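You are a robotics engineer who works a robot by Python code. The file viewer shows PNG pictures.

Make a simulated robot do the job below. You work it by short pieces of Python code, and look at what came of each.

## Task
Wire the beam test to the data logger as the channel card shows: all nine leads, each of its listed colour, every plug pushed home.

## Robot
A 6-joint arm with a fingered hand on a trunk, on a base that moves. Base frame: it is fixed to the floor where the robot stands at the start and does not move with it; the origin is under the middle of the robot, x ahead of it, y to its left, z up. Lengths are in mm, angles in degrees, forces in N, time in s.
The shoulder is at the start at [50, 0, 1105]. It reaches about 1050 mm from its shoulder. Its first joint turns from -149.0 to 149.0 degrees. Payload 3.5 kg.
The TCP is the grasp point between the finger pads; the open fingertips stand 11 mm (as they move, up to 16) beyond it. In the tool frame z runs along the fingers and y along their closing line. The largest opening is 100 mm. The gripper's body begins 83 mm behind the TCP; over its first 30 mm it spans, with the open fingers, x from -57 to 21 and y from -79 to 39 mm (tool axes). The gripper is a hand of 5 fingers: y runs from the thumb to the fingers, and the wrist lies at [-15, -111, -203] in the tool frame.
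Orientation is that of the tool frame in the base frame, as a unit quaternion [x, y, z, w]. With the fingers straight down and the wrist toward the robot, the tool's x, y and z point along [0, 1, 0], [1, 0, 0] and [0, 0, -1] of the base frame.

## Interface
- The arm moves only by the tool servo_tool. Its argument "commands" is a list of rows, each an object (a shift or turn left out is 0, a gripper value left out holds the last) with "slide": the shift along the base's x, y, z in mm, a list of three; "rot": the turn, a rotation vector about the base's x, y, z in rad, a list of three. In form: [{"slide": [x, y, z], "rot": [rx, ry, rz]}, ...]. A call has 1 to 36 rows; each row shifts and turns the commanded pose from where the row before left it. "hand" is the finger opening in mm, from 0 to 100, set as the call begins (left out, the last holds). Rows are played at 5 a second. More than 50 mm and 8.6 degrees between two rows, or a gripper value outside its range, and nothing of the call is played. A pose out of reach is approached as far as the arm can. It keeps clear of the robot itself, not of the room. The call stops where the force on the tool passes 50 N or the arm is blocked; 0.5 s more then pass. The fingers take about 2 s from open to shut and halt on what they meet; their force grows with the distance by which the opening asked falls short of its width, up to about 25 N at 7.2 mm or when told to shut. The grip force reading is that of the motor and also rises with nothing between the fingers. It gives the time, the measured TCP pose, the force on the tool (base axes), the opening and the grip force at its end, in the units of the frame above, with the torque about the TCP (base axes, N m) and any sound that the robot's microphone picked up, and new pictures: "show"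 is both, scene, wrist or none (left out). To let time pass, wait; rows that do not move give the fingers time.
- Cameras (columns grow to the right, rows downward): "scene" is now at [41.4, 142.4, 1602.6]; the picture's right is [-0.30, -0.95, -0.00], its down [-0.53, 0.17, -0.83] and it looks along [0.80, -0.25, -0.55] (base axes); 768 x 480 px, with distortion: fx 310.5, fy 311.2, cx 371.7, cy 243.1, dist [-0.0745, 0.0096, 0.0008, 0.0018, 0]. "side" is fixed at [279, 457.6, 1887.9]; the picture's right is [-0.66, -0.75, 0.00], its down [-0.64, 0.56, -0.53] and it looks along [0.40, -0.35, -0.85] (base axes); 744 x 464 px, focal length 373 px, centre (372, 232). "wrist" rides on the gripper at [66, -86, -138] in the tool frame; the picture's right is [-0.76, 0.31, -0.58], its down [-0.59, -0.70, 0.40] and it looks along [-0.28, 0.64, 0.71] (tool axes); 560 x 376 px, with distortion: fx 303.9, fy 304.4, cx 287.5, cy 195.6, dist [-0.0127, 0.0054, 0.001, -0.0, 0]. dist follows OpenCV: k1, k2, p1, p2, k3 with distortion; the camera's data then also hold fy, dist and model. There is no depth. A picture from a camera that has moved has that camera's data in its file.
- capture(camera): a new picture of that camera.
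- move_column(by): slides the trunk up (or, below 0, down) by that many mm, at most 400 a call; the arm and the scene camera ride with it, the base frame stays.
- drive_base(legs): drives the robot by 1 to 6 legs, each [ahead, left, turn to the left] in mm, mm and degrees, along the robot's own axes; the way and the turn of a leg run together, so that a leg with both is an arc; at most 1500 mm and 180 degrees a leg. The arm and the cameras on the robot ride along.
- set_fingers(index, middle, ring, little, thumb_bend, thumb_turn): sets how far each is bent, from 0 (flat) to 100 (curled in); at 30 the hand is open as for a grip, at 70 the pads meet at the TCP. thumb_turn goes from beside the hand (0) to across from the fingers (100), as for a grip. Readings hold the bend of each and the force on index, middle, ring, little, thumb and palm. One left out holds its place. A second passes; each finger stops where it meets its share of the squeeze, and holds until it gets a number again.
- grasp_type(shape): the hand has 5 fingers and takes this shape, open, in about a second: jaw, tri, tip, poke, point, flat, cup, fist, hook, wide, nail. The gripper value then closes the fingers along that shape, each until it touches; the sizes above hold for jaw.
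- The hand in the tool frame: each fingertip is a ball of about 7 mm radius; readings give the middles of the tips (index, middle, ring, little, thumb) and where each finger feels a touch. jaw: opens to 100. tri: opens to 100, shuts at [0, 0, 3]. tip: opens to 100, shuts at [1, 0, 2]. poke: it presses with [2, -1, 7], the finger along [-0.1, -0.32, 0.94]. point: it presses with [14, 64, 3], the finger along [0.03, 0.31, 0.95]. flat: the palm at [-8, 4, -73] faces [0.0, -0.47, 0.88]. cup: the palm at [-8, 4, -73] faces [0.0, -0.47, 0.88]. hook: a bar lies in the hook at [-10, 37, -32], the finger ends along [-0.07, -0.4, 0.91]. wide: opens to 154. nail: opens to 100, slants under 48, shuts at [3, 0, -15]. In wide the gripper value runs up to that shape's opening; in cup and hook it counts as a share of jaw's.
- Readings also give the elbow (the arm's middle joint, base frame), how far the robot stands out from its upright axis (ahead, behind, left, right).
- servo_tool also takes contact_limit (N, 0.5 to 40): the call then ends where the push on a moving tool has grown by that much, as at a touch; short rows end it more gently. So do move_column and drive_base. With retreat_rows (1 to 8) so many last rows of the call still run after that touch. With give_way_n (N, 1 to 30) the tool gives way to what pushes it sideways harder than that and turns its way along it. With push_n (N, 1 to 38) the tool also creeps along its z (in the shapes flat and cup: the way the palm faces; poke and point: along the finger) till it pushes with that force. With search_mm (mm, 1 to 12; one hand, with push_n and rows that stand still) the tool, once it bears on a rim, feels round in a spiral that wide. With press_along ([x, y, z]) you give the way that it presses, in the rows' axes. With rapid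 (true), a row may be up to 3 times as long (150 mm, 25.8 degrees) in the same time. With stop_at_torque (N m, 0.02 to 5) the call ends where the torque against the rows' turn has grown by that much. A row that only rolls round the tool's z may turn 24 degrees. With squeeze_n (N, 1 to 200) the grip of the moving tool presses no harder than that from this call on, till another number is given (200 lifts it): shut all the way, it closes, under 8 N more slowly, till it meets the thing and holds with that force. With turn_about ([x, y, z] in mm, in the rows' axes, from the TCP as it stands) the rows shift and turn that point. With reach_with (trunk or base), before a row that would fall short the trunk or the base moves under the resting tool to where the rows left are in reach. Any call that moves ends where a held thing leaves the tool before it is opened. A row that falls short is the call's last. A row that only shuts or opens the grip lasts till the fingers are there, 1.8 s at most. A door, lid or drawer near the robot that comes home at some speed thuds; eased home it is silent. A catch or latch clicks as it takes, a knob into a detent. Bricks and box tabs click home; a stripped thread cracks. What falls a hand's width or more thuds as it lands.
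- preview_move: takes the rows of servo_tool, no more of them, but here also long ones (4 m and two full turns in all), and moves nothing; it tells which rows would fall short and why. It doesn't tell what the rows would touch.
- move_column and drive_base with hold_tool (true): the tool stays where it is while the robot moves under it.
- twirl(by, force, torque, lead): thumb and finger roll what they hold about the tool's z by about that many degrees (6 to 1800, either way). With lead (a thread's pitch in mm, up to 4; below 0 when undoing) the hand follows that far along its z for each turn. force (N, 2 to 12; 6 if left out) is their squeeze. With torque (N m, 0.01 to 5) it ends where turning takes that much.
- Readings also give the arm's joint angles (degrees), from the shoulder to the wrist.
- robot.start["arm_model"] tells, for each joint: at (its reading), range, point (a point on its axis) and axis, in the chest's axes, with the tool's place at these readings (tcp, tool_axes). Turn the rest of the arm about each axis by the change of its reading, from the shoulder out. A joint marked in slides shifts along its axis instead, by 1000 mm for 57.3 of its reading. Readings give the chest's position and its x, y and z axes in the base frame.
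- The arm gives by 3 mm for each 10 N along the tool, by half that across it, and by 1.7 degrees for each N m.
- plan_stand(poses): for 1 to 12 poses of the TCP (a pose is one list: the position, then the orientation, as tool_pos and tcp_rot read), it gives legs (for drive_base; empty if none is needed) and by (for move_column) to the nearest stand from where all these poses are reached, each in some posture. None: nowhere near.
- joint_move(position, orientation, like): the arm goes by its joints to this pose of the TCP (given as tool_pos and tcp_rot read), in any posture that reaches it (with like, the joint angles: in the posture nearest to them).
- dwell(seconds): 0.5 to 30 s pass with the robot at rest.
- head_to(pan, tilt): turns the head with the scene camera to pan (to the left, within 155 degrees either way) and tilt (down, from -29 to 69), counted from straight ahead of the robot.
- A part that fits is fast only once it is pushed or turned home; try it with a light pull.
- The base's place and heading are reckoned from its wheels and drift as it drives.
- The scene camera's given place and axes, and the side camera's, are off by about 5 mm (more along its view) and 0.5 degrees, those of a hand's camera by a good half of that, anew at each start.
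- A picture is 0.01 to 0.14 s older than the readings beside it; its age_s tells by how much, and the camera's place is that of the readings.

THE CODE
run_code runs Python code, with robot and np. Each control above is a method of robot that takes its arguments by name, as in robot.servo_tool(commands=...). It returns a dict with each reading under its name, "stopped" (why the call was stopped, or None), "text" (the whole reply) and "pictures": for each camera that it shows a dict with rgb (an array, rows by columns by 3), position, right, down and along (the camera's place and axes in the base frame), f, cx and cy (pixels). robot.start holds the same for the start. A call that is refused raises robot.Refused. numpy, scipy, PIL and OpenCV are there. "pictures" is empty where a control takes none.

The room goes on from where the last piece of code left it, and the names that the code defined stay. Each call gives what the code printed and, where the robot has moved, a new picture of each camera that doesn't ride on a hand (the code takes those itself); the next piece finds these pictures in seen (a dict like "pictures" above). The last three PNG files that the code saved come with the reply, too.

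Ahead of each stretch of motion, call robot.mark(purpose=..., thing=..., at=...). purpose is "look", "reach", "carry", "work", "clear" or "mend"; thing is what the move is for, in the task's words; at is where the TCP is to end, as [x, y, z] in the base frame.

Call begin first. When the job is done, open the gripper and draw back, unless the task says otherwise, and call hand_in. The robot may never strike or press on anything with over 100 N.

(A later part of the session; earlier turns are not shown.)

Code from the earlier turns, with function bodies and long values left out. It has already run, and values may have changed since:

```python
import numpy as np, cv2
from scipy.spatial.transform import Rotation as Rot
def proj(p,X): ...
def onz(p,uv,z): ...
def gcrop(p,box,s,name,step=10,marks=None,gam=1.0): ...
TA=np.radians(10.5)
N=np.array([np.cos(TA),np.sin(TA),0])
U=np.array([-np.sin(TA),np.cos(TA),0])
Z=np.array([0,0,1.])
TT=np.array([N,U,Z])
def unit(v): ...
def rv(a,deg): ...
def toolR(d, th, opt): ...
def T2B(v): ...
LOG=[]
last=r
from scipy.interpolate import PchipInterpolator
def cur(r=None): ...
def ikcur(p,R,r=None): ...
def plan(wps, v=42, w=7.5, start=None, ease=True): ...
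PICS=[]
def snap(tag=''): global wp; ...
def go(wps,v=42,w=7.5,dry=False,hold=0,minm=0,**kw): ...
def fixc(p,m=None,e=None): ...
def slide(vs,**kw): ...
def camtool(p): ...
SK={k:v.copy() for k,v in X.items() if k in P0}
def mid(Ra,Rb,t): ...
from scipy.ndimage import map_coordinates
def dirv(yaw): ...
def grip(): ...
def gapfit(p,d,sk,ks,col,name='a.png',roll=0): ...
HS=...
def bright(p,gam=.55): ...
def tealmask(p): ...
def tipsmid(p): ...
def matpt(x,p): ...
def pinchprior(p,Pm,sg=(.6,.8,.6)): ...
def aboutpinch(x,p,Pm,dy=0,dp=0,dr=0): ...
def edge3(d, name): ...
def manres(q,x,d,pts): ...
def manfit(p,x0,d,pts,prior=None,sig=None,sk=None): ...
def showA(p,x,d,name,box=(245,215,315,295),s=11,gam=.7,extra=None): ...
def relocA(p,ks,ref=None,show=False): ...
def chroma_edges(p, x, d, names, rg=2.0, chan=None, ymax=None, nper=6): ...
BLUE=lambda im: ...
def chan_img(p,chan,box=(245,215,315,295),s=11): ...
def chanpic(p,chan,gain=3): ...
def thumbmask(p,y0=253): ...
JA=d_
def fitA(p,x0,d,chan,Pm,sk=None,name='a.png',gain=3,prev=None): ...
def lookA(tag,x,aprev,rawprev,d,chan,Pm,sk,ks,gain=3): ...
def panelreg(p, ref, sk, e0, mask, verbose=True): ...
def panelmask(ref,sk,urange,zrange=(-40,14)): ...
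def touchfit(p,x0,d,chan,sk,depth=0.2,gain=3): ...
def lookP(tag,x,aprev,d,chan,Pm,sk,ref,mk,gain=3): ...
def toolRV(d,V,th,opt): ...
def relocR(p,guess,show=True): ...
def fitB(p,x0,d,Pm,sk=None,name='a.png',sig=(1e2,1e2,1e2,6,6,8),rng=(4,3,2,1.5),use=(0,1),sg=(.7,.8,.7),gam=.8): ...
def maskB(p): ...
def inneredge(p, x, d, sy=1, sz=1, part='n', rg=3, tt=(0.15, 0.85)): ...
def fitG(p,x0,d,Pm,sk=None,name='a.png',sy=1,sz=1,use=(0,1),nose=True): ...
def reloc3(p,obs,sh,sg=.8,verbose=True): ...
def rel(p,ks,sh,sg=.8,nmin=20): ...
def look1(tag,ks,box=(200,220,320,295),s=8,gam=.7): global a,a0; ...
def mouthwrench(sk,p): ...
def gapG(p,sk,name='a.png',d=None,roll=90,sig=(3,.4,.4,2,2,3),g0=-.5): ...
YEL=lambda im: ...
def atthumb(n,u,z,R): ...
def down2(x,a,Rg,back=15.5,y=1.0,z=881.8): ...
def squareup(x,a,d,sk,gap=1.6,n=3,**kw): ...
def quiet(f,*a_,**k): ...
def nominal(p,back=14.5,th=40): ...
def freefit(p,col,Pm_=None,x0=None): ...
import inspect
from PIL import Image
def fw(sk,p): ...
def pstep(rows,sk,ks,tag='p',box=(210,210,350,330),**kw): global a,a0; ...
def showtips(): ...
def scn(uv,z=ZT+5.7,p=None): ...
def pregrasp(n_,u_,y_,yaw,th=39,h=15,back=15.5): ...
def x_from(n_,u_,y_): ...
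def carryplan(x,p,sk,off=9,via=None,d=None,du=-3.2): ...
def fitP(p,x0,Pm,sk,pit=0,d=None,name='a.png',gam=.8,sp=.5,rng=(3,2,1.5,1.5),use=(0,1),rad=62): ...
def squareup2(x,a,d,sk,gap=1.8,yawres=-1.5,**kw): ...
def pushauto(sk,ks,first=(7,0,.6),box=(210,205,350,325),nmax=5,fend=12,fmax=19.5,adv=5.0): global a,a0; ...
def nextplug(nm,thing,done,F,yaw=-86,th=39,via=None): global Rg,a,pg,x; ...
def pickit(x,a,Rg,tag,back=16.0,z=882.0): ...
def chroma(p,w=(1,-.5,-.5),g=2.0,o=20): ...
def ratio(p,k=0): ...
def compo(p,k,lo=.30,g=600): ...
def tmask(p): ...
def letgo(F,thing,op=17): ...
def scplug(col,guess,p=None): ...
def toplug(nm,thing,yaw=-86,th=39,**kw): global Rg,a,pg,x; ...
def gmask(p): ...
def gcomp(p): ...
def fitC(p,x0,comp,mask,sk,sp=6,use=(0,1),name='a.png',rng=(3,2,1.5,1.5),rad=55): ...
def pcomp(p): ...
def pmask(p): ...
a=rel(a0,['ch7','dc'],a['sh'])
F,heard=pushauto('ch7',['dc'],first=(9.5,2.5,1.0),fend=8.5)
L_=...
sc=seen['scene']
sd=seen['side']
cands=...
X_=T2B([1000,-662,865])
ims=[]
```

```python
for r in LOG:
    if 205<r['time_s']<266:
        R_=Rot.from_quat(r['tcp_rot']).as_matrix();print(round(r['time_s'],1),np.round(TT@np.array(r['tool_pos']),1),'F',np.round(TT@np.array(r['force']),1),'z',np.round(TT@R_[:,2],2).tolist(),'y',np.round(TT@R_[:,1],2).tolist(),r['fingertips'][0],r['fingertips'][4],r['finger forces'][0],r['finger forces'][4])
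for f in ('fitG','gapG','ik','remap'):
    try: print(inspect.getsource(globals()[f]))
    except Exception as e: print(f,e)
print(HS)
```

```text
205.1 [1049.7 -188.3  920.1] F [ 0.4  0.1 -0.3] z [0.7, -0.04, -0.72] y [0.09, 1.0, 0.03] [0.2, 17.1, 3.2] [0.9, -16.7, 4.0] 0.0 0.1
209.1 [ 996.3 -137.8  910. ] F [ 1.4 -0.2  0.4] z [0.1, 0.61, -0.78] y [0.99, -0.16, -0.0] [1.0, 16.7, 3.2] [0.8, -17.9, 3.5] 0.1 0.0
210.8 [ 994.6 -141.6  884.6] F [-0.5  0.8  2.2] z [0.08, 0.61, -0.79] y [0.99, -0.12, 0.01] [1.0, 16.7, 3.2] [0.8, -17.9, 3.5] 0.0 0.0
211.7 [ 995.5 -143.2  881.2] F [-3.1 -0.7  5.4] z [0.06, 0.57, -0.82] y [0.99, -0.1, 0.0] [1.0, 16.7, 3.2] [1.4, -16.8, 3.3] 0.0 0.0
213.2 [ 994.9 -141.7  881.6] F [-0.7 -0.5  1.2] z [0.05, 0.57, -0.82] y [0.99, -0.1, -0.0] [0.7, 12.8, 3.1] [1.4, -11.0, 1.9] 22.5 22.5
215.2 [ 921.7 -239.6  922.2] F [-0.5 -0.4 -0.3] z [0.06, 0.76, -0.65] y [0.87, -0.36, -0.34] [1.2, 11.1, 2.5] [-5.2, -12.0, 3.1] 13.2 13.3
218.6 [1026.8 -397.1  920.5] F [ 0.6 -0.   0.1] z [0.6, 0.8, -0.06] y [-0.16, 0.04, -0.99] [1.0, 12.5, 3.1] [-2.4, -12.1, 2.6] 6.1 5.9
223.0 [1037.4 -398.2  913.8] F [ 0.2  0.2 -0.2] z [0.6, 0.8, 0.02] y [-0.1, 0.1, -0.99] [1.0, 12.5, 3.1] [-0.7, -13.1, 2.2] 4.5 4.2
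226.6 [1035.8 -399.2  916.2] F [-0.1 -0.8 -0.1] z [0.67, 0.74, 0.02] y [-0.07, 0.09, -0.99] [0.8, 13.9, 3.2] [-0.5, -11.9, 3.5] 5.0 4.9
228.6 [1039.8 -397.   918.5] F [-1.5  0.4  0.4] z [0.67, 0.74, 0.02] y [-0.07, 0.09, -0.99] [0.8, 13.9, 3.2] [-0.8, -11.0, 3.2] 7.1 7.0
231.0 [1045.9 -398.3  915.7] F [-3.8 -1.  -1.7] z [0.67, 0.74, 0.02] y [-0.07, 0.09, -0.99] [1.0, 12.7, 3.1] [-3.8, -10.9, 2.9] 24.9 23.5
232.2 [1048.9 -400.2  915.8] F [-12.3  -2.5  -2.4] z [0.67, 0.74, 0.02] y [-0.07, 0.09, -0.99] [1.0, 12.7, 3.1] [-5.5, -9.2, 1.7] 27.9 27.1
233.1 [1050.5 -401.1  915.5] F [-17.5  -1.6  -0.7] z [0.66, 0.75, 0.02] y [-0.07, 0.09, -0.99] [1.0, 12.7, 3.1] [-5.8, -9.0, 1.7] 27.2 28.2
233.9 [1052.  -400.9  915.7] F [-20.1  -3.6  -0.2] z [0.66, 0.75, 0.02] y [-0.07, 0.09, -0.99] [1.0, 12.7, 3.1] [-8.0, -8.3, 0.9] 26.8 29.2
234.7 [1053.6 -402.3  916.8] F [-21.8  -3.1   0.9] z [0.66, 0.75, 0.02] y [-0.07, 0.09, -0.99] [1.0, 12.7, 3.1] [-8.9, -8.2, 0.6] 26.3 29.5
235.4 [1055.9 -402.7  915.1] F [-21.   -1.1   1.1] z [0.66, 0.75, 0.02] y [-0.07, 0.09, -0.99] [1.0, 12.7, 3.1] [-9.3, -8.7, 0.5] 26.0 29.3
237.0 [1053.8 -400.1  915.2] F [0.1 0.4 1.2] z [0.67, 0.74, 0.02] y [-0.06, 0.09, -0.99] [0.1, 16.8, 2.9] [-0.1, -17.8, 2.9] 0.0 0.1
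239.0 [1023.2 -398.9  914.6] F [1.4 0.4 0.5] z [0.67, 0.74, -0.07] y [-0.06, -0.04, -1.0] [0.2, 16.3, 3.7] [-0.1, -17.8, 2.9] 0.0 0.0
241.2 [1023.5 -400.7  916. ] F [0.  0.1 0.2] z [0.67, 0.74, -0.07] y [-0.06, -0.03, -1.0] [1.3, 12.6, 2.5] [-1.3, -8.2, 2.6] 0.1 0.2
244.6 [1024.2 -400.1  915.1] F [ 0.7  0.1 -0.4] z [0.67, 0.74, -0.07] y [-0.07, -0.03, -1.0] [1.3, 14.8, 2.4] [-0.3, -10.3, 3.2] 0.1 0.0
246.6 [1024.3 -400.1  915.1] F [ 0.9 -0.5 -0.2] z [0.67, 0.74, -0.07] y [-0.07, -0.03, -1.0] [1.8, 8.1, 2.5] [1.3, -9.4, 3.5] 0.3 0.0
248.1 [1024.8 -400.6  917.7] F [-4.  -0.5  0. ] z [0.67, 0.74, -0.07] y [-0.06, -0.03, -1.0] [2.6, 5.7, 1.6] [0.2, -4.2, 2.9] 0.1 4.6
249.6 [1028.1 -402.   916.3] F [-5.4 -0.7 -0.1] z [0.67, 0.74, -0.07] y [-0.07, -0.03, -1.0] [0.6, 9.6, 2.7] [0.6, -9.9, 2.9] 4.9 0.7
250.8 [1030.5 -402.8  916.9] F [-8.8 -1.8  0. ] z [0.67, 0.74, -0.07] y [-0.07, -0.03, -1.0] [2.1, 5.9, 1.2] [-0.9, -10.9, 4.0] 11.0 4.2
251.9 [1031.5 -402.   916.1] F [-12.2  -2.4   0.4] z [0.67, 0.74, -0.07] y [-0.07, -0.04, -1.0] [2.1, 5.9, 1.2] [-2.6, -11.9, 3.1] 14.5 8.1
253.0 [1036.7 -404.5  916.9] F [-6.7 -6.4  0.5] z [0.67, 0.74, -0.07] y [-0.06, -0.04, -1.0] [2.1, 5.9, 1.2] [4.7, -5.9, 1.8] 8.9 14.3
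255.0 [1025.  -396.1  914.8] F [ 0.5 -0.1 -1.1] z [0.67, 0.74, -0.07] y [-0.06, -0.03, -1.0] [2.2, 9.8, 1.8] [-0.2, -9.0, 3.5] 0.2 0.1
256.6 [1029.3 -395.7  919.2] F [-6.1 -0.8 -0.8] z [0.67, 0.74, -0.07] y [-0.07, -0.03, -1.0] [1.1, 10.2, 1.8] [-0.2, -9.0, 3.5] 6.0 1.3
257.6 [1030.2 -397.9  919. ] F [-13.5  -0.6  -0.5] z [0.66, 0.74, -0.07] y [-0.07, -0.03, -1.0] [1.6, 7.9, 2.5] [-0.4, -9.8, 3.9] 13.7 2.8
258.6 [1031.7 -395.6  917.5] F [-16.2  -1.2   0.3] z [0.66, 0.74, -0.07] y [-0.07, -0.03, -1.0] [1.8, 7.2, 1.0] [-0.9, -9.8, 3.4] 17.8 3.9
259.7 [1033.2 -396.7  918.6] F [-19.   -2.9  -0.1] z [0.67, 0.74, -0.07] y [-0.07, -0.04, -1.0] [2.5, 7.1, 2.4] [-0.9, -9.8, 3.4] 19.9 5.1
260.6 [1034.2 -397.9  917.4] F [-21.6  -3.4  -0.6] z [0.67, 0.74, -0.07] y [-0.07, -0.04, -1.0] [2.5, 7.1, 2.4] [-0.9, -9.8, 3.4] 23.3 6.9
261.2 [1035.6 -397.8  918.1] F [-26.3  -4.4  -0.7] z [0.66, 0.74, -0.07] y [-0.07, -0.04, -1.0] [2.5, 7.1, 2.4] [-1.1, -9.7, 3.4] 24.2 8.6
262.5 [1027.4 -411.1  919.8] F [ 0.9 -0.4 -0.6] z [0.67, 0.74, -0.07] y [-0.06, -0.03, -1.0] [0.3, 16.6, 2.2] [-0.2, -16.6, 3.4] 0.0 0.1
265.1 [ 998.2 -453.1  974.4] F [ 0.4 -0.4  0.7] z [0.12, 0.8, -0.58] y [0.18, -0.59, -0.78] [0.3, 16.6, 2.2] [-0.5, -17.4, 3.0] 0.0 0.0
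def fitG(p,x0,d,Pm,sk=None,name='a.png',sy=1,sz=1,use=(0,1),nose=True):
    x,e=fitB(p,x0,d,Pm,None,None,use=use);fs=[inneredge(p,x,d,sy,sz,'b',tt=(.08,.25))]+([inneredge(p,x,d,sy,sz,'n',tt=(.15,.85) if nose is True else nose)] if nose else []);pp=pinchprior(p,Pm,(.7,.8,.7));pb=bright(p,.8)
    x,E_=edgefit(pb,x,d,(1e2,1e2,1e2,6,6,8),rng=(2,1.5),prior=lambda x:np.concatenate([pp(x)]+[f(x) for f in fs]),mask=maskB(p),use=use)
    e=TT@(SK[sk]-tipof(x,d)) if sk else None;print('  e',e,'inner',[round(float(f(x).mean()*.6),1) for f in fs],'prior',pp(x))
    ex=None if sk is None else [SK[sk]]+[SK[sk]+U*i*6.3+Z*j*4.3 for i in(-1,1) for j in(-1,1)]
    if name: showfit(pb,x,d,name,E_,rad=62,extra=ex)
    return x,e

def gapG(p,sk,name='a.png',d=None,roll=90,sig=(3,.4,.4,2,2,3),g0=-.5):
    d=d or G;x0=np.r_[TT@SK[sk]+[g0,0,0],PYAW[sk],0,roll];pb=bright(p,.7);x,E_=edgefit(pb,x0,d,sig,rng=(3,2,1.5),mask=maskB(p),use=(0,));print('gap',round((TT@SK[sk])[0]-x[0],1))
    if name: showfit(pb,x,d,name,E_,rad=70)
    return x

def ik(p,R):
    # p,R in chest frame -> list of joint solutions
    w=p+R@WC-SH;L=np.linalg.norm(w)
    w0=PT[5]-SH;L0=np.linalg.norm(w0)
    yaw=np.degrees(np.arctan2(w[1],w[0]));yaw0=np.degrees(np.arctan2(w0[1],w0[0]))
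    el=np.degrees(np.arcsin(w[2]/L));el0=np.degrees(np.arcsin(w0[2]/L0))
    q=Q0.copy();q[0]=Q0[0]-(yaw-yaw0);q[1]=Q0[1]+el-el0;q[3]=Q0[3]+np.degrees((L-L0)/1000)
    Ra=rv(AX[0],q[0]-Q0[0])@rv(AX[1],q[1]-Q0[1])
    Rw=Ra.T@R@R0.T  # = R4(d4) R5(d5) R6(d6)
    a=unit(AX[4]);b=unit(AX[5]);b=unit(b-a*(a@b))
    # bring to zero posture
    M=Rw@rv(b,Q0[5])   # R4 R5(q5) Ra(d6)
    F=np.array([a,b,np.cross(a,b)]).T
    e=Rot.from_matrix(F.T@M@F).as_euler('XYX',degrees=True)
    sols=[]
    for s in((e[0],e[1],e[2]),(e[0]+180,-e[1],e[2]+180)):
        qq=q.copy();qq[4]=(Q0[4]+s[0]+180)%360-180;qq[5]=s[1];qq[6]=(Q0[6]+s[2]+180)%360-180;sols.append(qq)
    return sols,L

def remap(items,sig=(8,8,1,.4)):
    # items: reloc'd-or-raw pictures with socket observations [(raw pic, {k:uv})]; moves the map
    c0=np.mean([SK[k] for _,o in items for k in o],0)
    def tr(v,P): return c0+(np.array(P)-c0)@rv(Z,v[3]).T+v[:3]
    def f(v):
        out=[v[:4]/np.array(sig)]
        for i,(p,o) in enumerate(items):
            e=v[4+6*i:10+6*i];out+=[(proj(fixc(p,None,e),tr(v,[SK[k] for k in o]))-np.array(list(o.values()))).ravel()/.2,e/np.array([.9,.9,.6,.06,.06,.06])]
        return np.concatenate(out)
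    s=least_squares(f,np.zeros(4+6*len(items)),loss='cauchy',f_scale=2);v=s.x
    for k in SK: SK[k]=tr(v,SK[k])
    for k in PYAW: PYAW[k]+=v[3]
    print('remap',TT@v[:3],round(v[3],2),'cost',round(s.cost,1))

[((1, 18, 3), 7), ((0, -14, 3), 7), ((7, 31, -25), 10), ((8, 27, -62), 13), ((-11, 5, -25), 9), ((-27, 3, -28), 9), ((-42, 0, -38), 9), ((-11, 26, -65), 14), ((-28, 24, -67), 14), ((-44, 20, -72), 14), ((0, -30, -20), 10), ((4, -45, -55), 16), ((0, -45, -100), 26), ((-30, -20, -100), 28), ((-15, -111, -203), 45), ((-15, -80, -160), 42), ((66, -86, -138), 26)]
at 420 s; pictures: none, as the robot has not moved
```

```python
def stand(n_,u_,dz=0,head=0):
    r=dict(last);c=np.array(last['chest position']);b=np.r_[last['robot x, y, heading'][:2],0];nb=T2B([n_,u_,0])
    Rh=rv(Z,head);r['chest position']=nb+Rh@(c-b)+Z*dz;r['chest axes']=(Rh@np.array(last['chest axes']).T).T;return r
def ikS(p,R,r):
    m,q,L=ikcur(p,R,r);return f"m{m:.0f} L{L:.0f} q[{q[0]:.0f},{q[1]:.0f},{q[4]:.0f},{q[5]:.0f},{q[6]:.0f}]"
def clear2(p,R,skip=()):
    # as clearance, but the table has edges
    out=[]
    for i,(c,r_) in enumerate(HS):
        n,u,z=TT@(p+R@np.array(c,float));ds={}
        def box(lo,hi): v=np.maximum(np.maximum(np.array(lo)-[n,u,z],[n,u,z]-np.array(hi)),0);return np.linalg.norm(v)-r_
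        ds['base']=box([1042,-85,800],[1200,425,956]);ds['beam']=box([1085,-100,800],[1180,440,1040]);ds['log']=box([1066,-457,800],[1200,-120,955]);ds['hub']=box([1058,-637,872],[1200,-473,958])
        t=np.clip(((n-1076)*71+(z-955)*219)/(71**2+219**2),0,1);ds['card']=np.linalg.norm([n-1076-71*t,z-955-219*t,max(0,u+125,-443-u)])-r_
        ds['table']=box([640,-646,0],[1300,460,872])
        k=min(ds,key=ds.get);out.append((round(float(ds[k]),1),k,i))
    return min(o for o in out if o[2] not in skip)
P=T2B([1020,-663,836])
for st in ((240,-138),(270,-300),(270,-450),(270,-600)):
    r=stand(*st);print('stand',st)
    for phi in (-180,-160,-135,-110,-90):
        Rg=toolRV(-Z,dirv(phi),50,'B');print('  B',phi,ikS(P,Rg,r),clear2(P,Rg,skip=(0,1)))
    Rg=toolRV(-Z,dirv(90),100,'B');print('  top',ikS(P,Rg,r),clear2(P,Rg,skip=(0,1)))
    ph=SK['hlink']-N*25
    print('  hub B',ikS(ph,toolR(N,50,'B'),r),'rolled',ikS(ph,toolRV(N,-U,50,'B'),r),clear2(ph,toolRV(N,-U,50,'B')))
    print('  bkL',ikS(T2B([687,338,882]),toolR(U,40,'B'),r),' bkR B',ikS(T2B([685,-45,882]),toolR(-U,40,'B'),r))
```

```text
stand (240, -138)
  B -180 m-30 L902 q[35,77,52,-86,-158] (-10.0, 'table', 2)
  B -160 m-48 L956 q[34,78,47,-101,-170] (-10.0, 'table', 2)
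  B -135 m-68 L1016 q[32,78,37,-117,173] (0.2, 'table', 2)
  B -110 m-82 L1059 q[29,79,20,-127,151] (4.7, 'table', 5)
  B -90 m-88 L1076 q[26,79,4,-131,130] (5.6, 'table', 5)
  top m-16 L859 q[32,78,36,-60,-53] (4.4, 'table', 2)
  hub B m37 L662 q[14,75,-45,-24,117] rolled m9 L785 q[30,77,55,-75,85] (4.2, 'table', 2)
  bkL m0 L481 q[-61,68,-25,-18,84]  bkR B m-8 L591 q[-36,72,-14,-123,-143]
stand (270, -300)
  B -180 m12 L775 q[28,75,54,-79,-156] (-10.0, 'table', 2)
  B -160 m-6 L829 q[28,76,49,-95,-167] (-10.0, 'table', 2)
  B -135 m-27 L892 q[26,77,40,-111,177] (0.2, 'table', 2)
  B -110 m-43 L940 q[23,77,26,-124,158] (4.7, 'table', 5)
  B -90 m-51 L964 q[19,78,10,-129,138] (5.6, 'table', 5)
  top m25 L737 q[24,76,34,-54,-46] (4.4, 'table', 2)
  hub B m35 L587 q[-0,73,-59,-34,137] rolled m36 L669 q[20,74,56,-66,88] (4.2, 'table', 2)
  bkL m34 L593 q[-74,72,-40,-28,105]  bkR B m-11 L651 q[-51,74,-0,-126,-126]
stand (270, -450)
  B -180 m21 L694 q[18,73,55,-70,-151] (-10.0, 'table', 2)
  B -160 m10 L748 q[18,74,52,-87,-162] (-10.0, 'table', 2)
  B -135 m-5 L814 q[17,75,44,-105,-177] (0.2, 'table', 2)
  B -110 m-19 L869 q[14,76,32,-119,166] (4.7, 'table', 5)
  B -90 m-29 L899 q[11,77,18,-126,148] (5.6, 'table', 5)
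  top m37 L666 q[13,75,30,-47,-36] (4.4, 'table', 2)
  hub B m24 L579 q[-16,73,-63,-47,148] rolled m35 L608 q[8,73,56,-55,95] (4.2, 'table', 2)
  bkL m29 L725 q[-79,76,-41,-34,109]  bkR B m-13 L753 q[-60,76,9,-128,-115]
stand (270, -600)
  B -180 m27 L640 q[5,71,57,-60,-145] (-10.0, 'table', 2)
  B -160 m15 L691 q[7,73,54,-77,-157] (-10.0, 'table', 2)
  B -135 m2 L758 q[7,74,48,-97,-170] (0.2, 'table', 2)
  B -110 m-2 L819 q[4,75,38,-113,174] (4.7, 'table', 5)
  B -90 m-15 L857 q[1,76,26,-122,158] (5.6, 'table', 5)
  top m36 L624 q[-1,74,22,-40,-20] (4.4, 'table', 2)
  hub B m17 L610 q[-30,74,-63,-60,155] rolled m34 L581 q[-7,72,54,-43,104] (4.2, 'table', 2)
  bkL m-17 L862 q[-83,78,-42,-38,111]  bkR B m-19 L870 q[-67,78,16,-128,-106]
at 420 s; pictures: none, as the robot has not moved
```

```python
T_={p['tag']:i for i,p in enumerate(PICS)}
ims=[cv2.resize(bright(PICS[T_[t]],.75)['rgb'],(840,564),interpolation=cv2.INTER_CUBIC) for t in('or_pre','yr7')]
Image.fromarray(np.vstack(ims)).save('g0.png')
gcrop(sc,(440,228,520,268),12,'g1.png');gcrop(sd,(350,98,420,142),14,'g2.png');
print(TT@fixc(PICS[T_['or_pre']])['position'],TT@np.array(sc['position']),TT@np.array(sd['position']))
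```

```text
[ 952.2 -481.5 1047.4] [ 308.2   23.9 1685.8] [ 357.7  399.1 1887.9]
at 420 s; pictures: g0.png, g1.png, g2.png
```

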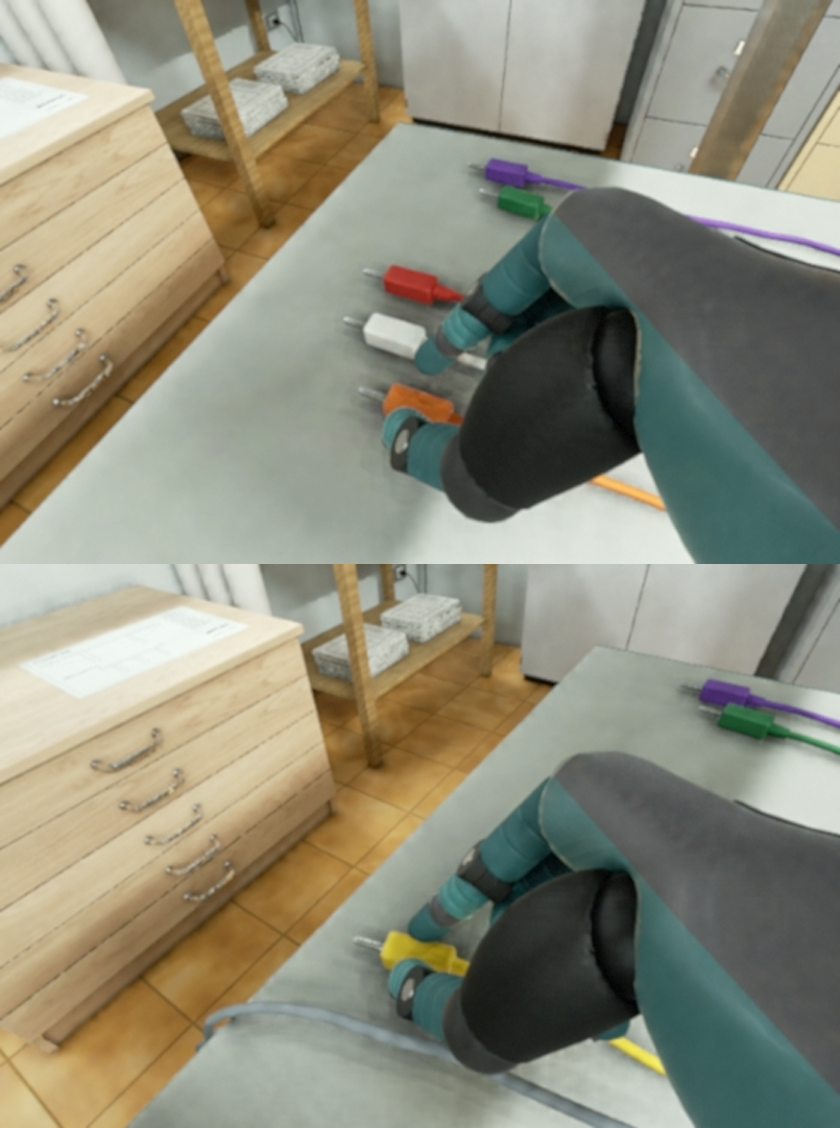

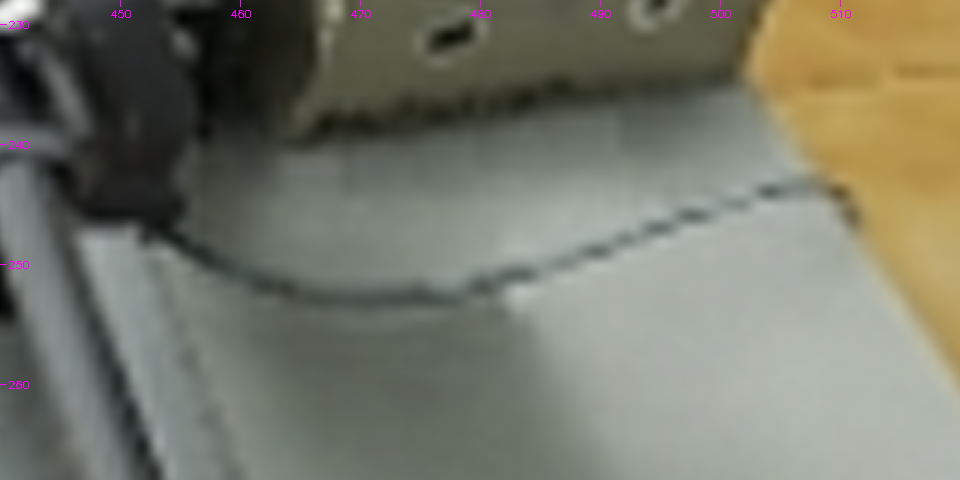

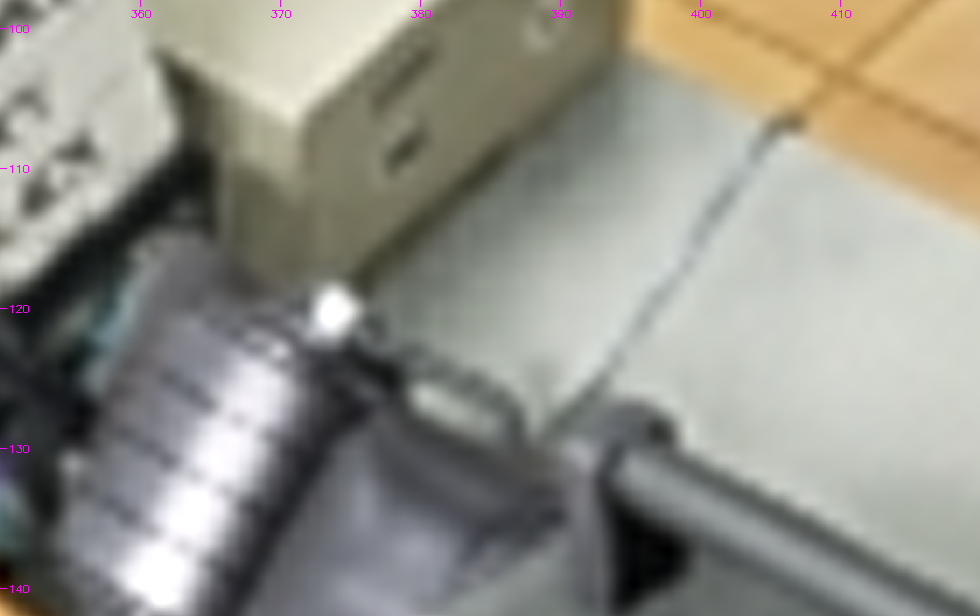

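```python
def trace(p,pts,w=3.0,dark=True,step=3.0,ch=None):
    # refine a polyline to the ridge of a thin cable
    img=p['rgb'].astype(float);g=img.mean(2) if ch is None else img@np.array(ch)
    pts=np.array(pts,float);s=np.r_[0,np.cumsum(np.linalg.norm(np.diff(pts,axis=0),axis=1))];f=PchipInterpolator(s,pts);out=[]
    for t in np.arange(0,s[-1],step):
        c=f(t);d=unit(f(t,1));n=np.array([-d[1],d[0]]);tt=np.arange(-w-2,w+2.01,.25);L=c+tt[:,None]*n
        v=np.mean([map_coordinates(g,[L[:,1]+j*d[1],L[:,0]+j*d[0]],order=1) for j in(-1,0,1)],0);bg=np.interp(tt,[tt[2],tt[-3]],[v[:4].mean(),v[-4:].mean()])
        x=np.maximum((bg-v) if dark else (v-bg),0);x=np.maximum(x-.35*x.max(),0)
        if x.max()>1: out.append(c+n*(x@tt)/x.sum())
    return np.array(out)
scq=dict(sc);scq['position']=np.array(sc['position'])+T2B([3.8,-5,0])
cs=trace(sc,[(455,249),(462,251.7),(470,253),(478,252.5),(486,250),(494,247),(502,244.3),(507,243.3)],w=1.5,step=2)
p7=PICS[T_['yr7']];q7=fixc(p7,None,np.r_[T2B([-.5,3,.5]),0,0,0])
c7=np.r_[trace(p7,np.array([(222,450),(250,444),(290,447),(330,455),(380,468),(430,483)])/1.5,w=5,dark=False,ch=(-1,0,1)),trace(p7,np.array([(500,517),(550,535),(610,559)])/1.5,w=5,dark=False,ch=(-1,0,1))]
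gcrop(bright(p7,.7),(120,270,440,376),3,'g0.png',marks=c7);gcrop(sc,(440,228,520,268),12,'g1.png',marks=cs)
out=[]
for uv in c7:
    best=min(((np.min(np.linalg.norm(PchipInterpolator(np.arange(len(cs)),cs)(np.arange(0,len(cs)-1,.05))-proj(scq,onz(q7,uv,z))[0],axis=1)),z) for z in np.arange(860,915,.5)))
    out.append(np.r_[TT@onz(q7,uv,best[1]),best[0]])
print(np.round(np.array(out)[::3],1))
st=robot.start['pictures']
```

```text
[[1014.  -639.7  879.5    3. ]
 [1010.7 -635.1  882.     2.5]
 [1007.7 -630.4  884.     1.8]
 [1005.5 -625.6  885.     0.9]
 [1003.2 -620.8  886.     0. ]
 [1001.5 -615.1  888.5    0.1]
 [ 999.9 -609.9  890.     0. ]
 [ 998.6 -604.8  891.5    0. ]
 [ 997.1 -600.1  892.5    0. ]
 [ 996.  -595.5  893.     0.1]
 [ 994.8 -591.3  892.5    0. ]
 [ 993.7 -586.9  893.     0. ]
 [ 992.7 -582.7  893.     0. ]
 [ 991.7 -578.3  894.     0. ]
 [ 990.7 -574.2  894.5    0.1]
 [ 989.7 -570.   895.5    0.1]
 [ 984.7 -545.6  894.     0. ]
 [ 984.1 -542.   893.5    0.1]
 [ 983.5 -538.5  894.     0.1]
 [ 983.  -535.   894.     0. ]
 [ 982.3 -531.7  894.     0.1]
 [ 981.6 -528.3  893.5    0. ]
 [ 980.9 -525.   893.5    0. ]
 [ 980.5 -521.7  893.     0.1]
 [ 979.9 -518.6  893.5    0. ]]
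at 420 s; pictures: g0.png, g1.png
```

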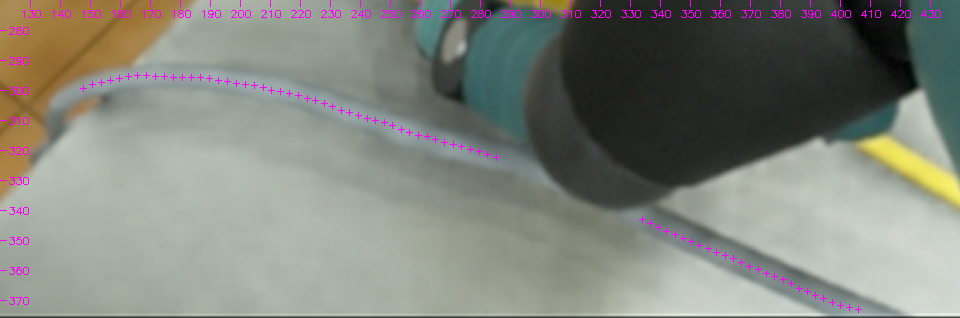

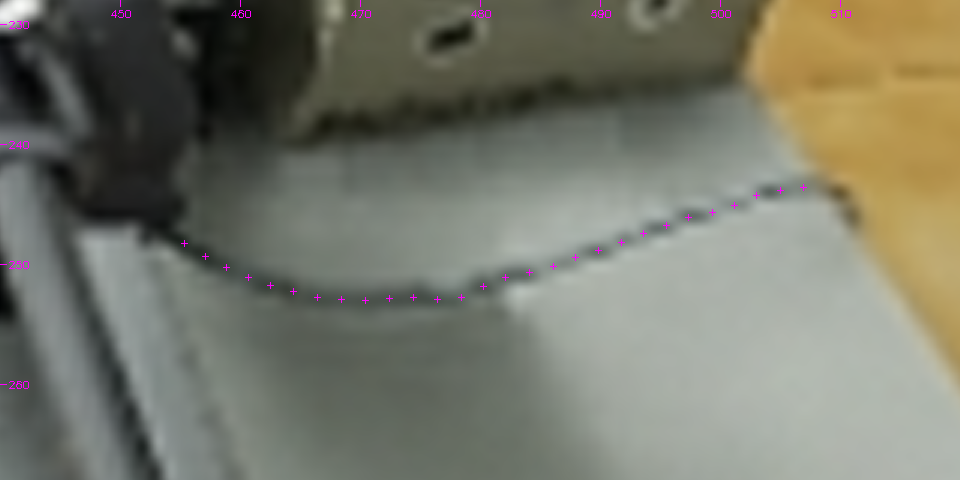

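```python
ims=[]
for t,box in (('rd_1',(300,20,420,100)),('gr_done',(320,55,440,135))):
    ims.append(gcrop(bright(PICS[T_[t]],1.3),box,8,None))
Image.fromarray(np.vstack(ims)).save('g0.png')
```

```text
at 420 s; pictures: g0.png
```

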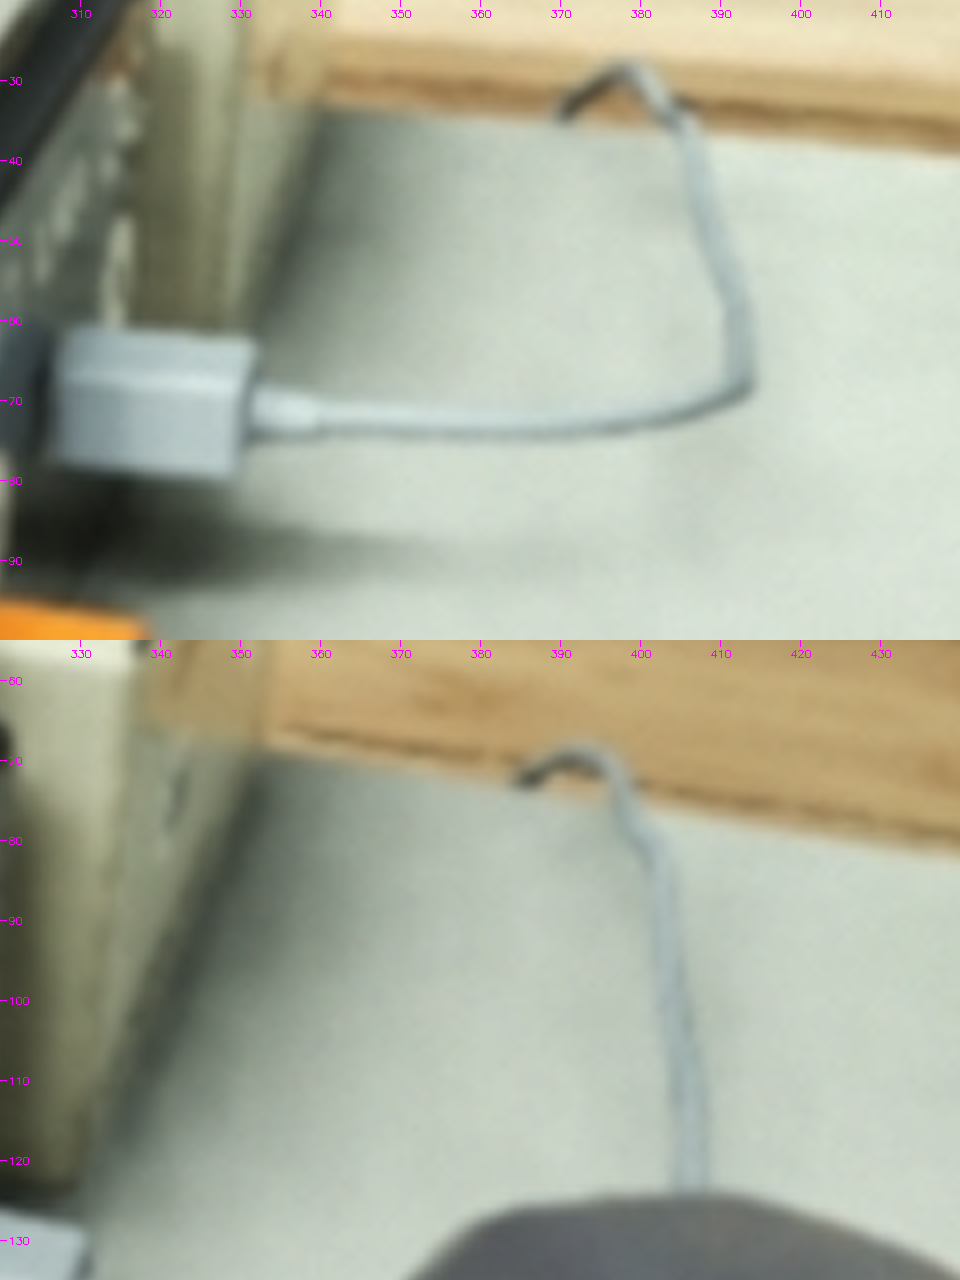

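```python
csd=PchipInterpolator(np.arange(len(cs)),cs)(np.arange(0,len(cs)-1,.05))
def lift3(q,uvs,z0=868,z1=925):
    out=[]
    for uv in uvs:
        best=min(((np.min(np.linalg.norm(csd-proj(scq,onz(q,uv,z))[0],axis=1)),z) for z in np.arange(z0,z1,.5)))
        out.append(np.r_[TT@onz(q,uv,best[1]),best[0]])
    return np.round(np.array(out),1)
q=fixc(rel(PICS[T_['rd_1']],['ch1','ch4','ch7'],[0,2.5,.6]))
print(lift3(q,[(378,29.3),(381,31.5),(385,35.5),(387,42),(388.7,50),(391,57),(392.5,64),(391,69),(380,72),(360,73)]))
q=fixc(rel(PICS[T_['gr_done']],['ch7','dc'],[-1,3,.6]))
print(lift3(q,[(392,69.7),(397,72.5),(399.5,78),(402.3,83),(403.3,92),(404.3,102),(405.8,112),(406.3,122)]))
# cable length from the first pictures
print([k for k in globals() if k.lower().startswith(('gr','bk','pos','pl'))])
```

```text
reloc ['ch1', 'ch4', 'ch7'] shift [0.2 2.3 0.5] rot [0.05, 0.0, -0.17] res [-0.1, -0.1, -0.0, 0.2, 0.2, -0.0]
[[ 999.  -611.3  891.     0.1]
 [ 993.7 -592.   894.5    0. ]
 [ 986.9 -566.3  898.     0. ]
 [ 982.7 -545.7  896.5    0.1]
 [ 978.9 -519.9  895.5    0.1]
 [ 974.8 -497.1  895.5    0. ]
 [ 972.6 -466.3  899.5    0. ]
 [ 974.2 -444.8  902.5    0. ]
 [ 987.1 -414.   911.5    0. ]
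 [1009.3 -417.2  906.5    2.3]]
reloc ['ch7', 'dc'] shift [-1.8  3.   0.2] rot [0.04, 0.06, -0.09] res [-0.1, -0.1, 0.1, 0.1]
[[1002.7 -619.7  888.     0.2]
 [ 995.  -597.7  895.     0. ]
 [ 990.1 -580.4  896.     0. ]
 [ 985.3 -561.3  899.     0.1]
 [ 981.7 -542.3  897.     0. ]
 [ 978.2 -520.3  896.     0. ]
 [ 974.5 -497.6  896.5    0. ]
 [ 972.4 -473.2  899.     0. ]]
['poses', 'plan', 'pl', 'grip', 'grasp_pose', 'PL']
at 420 s; pictures: none, as the robot has not moved
```

```python
r=letgo(F,'purple plug in CH7')
a0=snap('pu_done');a=rel(a0,['dc'],a['sh']);xg_=gapfit(bright(a,.8),JA,'ch7',None,None,roll=5)
Rh=toolR(dirv(-45),28,'B');ph=T2B([992,-588-3,916])
p0,Rc=cur();wps=[(T2B([1000,-400,965]),mid(Rc,Rh,.2)),(T2B([988,-550,945]),mid(Rc,Rh,.85)),(ph,Rh)]
out=plan(wps);print([clear2(p,R) for p,R in out],[round(ikcur(p,R)[0]) for p,R in out],clear2(ph-Z*31,Rh),ikS(ph-Z*31,Rh,last))
```

```text
time_s:421.4 | opening:16.8 | gripper_force:0.0 | finger forces:[0.0, 0.0, 0.0, 0.0, 0.0, 0.1]
   table [1037.  -351.6  941.8] F [-0.2  0.1  0.3] M [0.018, -0.013, -0.03]
reloc ['dc'] shift [-2.2  1.8  1.3] rot [-0.04, 0.02, -0.04] res [0.0, -0.0]
pu_done fit [1066.  -351.5  917.1   -2.4   -1.2   -2.4] sd [0.2 0.2 0.2 0.9 1.3 2. ] n 35 med|e| 0.24 mean 0.02
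   gap ch7 0.9 side 0.4
[(33.3, 'log', 0), (56.5, 'log', 0), (59.7, 'log', 1), (60.7, 'hub', 0), (54.2, 'hub', 1), (54.3, 'hub', 1), (50.9, 'hub', 10), (42.5, 'hub', 11), (34.4, 'table', 1)] [43, 41, 44, 45, 45, 41, 31, 19, 14] (3.4, 'table', 1) m12 L776 q[12,79,-46,-76,133]
at 421 s; pictures: scene, side, a.png
```

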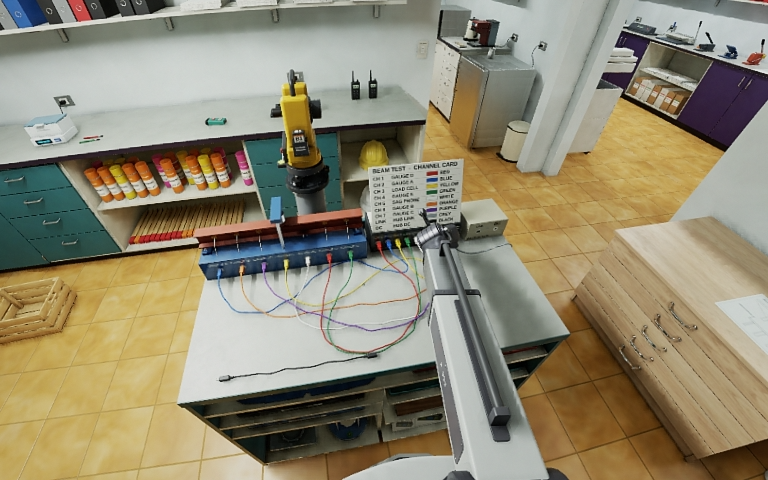

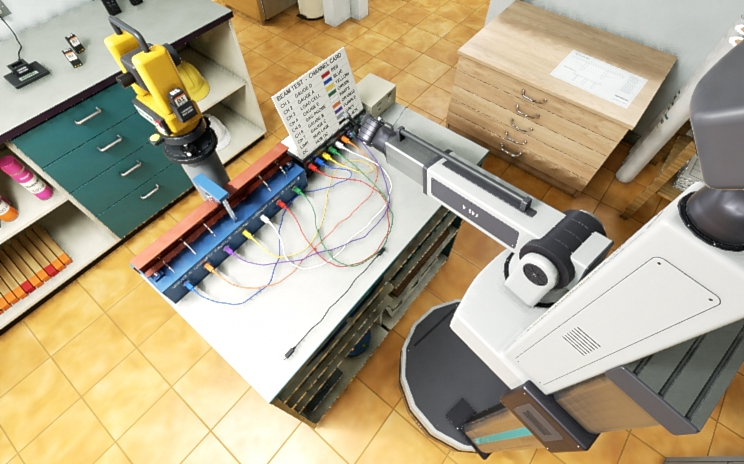

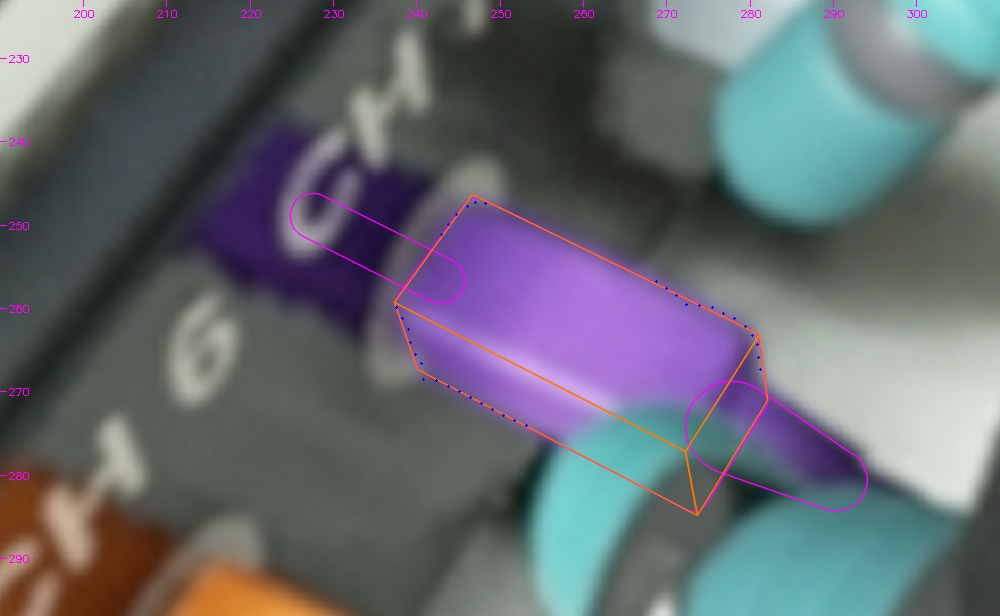

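```python
robot.mark(purpose='mend',thing='grey lead: lift its hanging plug back onto the table',at=[float(v) for v in ph-Z*31])
r=go(wps,hand=24)
a=snap('gc_pre');q=fixc(a,None,np.r_[T2B([-.8,3,.6]),0,0,0])
CP=[T2B(v) for v in ([979,-520,896],[983,-545,897],[987,-566,898],[990,-580,896],[994,-592,895],[999,-611,891],[1003,-620,888],[1014,-645,878])]
gcrop(bright(a,.8),(0,0,560,376),2,'w.png',step=50,marks=proj(q,CP+[SK['hlink'],SK['hdc']]));
```

```text
time_s:423.7 | opening:27.6 | gripper_force:0.1 | finger forces:[0.0, 0.0, 0.0, 0.0, 0.1, 0.0]
   table [ 989.9 -590.8  917.1] err [-2.1  0.2  1.1] [ 0.1  0.1 -0. ] F [-0.   0.5  0.8]
at 424 s; pictures: scene, side, w.png
```

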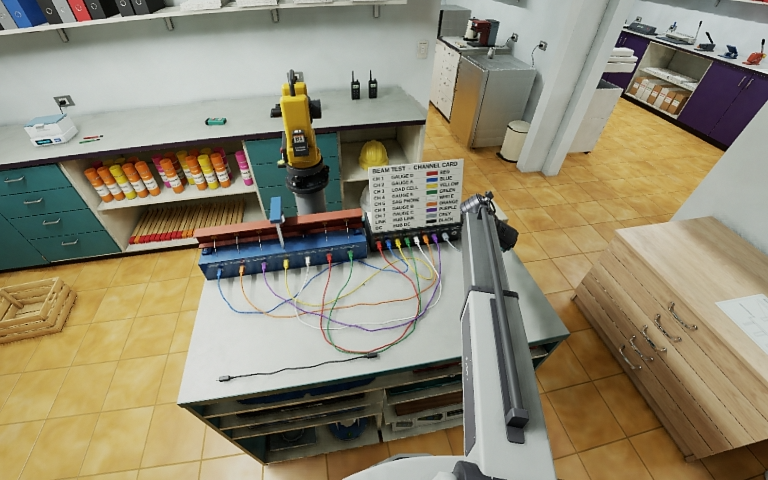

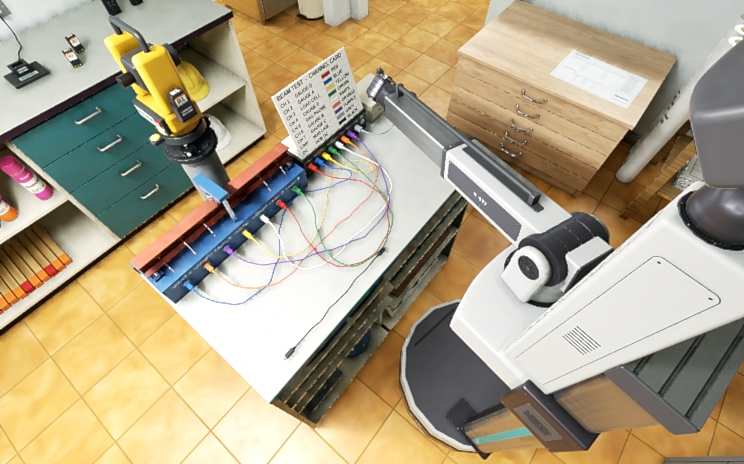

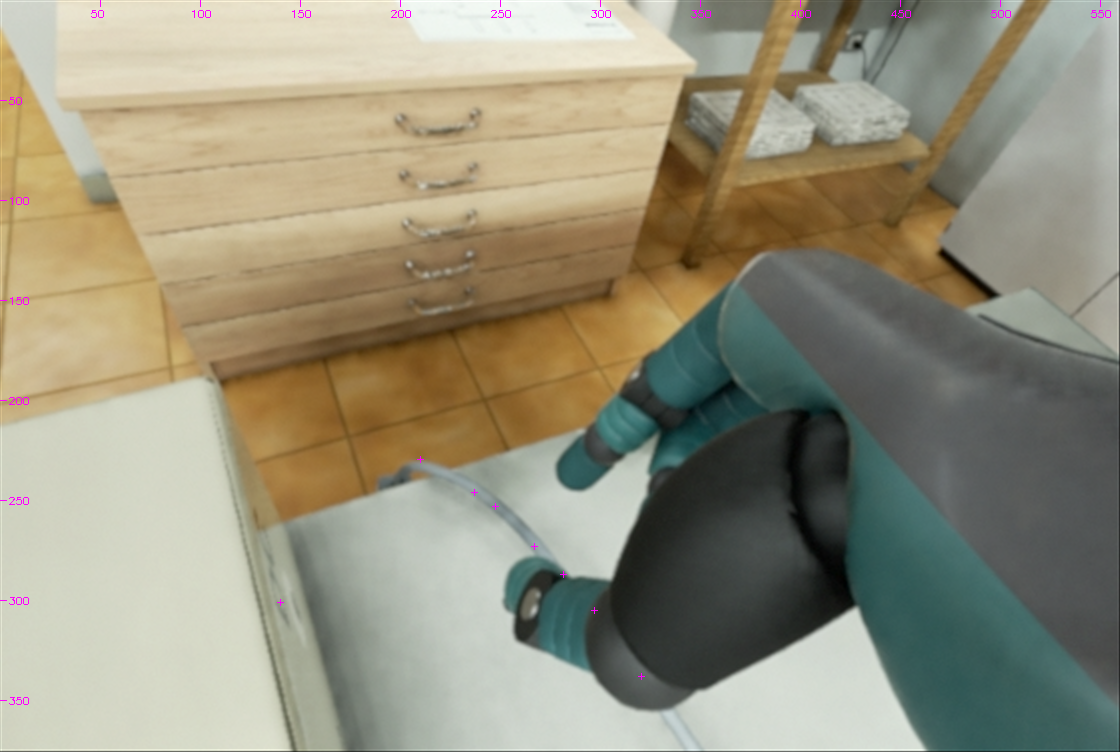

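```python
tp,tR=camtool(q|{}) if False else camtool(a)
dz=884.3-tp[2];print(TT@tp,dz)
r=slide([[1.5,0,dz*.3],[.5,0,dz*.35],[0,0,dz*.25],[0,0,dz*.1]],contact_limit=5)
r=slide([[0,0,0]],hand=0,squeeze_n=25);print(r['fingertips'][0],r['fingertips'][4],r.get('touch'))
a=snap('gc_cl');gcrop(bright(a,.8),(120,150,420,376),3.5,'w.png',step=20);
```

```text
[ 990.1 -589.8  918.1] -33.77179354002442
time_s:425.6 | opening:27.6 | gripper_force:0.1 | finger forces:[0.0, 0.1, 0.1, 0.1, 0.0, 0.1]
   table [ 993.6 -590.9  884.4] F [-0.7 -0.6  0.6] M [-0.004, -0.02, 0.01]
time_s:427.3 | opening:4.5 | gripper_force:0.0 | finger forces:[0.0, 0.0, 0.1, 0.0, 0.0, 0.1]
   table [ 993.6 -590.8  884.4] F [ 0.7  0.1 -0.6] M [0.037, 0.034, 0.0]
[0.5, 13.9, 3.1] [1.8, -7.6, 3.7] None
at 427 s; pictures: scene, side, w.png
```

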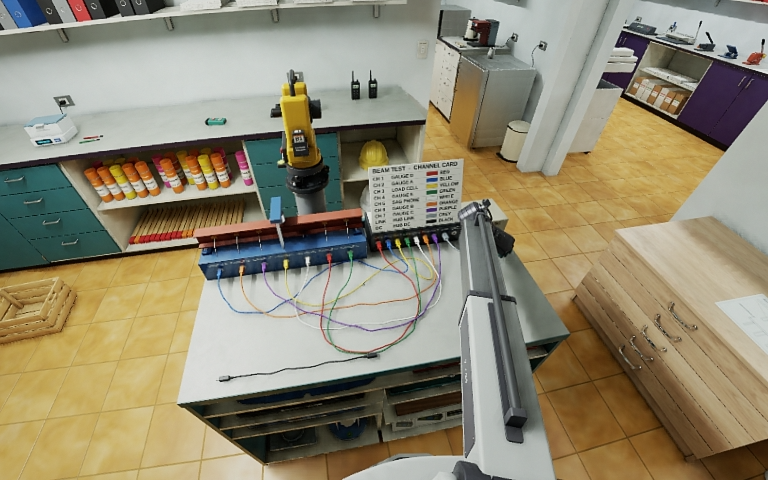

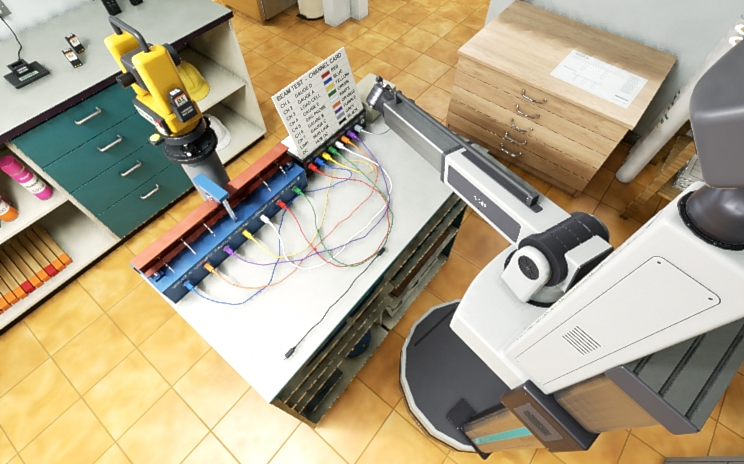

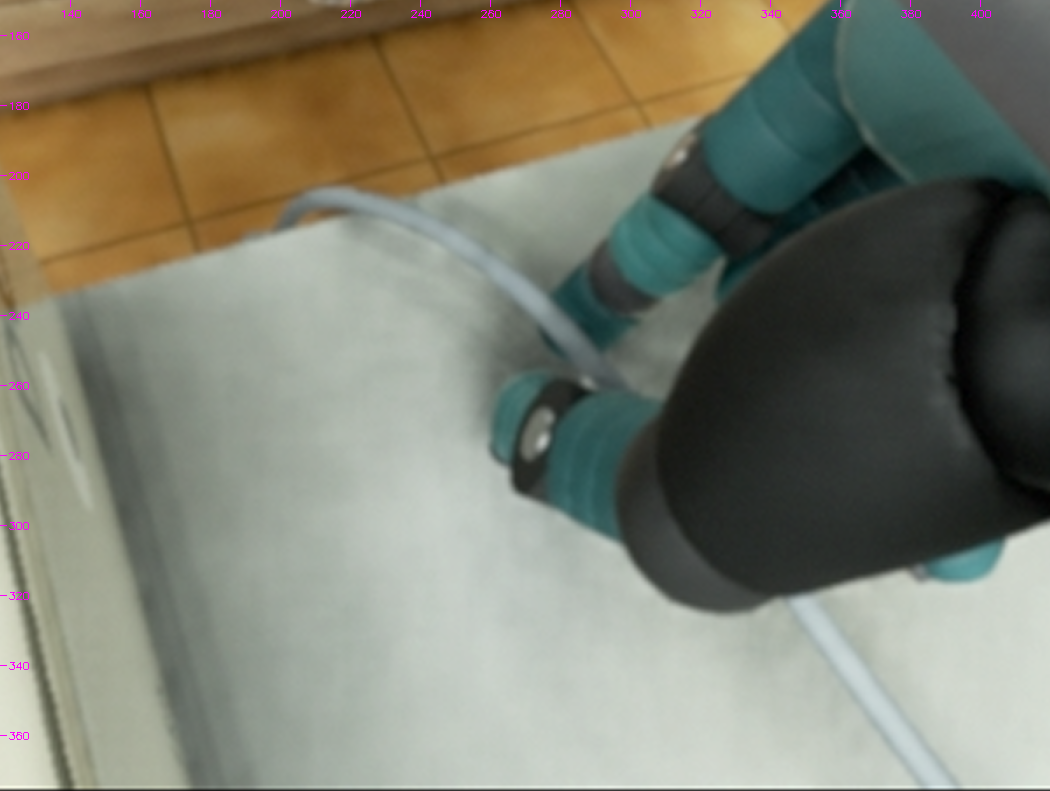

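```python
print(r['bend'])
r=slide([[0,0,0]]*5);print(r['fingertips'][0],r['fingertips'][4],r.get('touch'),r['bend'])
a=snap('gc_cl2');gcrop(bright(a,.8),(220,190,360,310),7,'w.png',step=20);
```

```text
[65.0, 91.0, 94.0, 96.0, 70.0, 100.0]
time_s:428.8 | opening:4.8 | gripper_force:0.0 | finger forces:[0.0, 0.1, 0.1, 0.0, 0.0, 0.0]
   table [ 993.6 -590.8  884.4] F [ 0.1 -0.   0.2] M [-0.02, 0.004, 0.01]
[0.0, 12.6, 3.2] [0.4, -4.8, 3.2] None [66.0, 91.0, 94.0, 96.0, 70.0, 100.0]
at 429 s; pictures: scene, side, w.png
```

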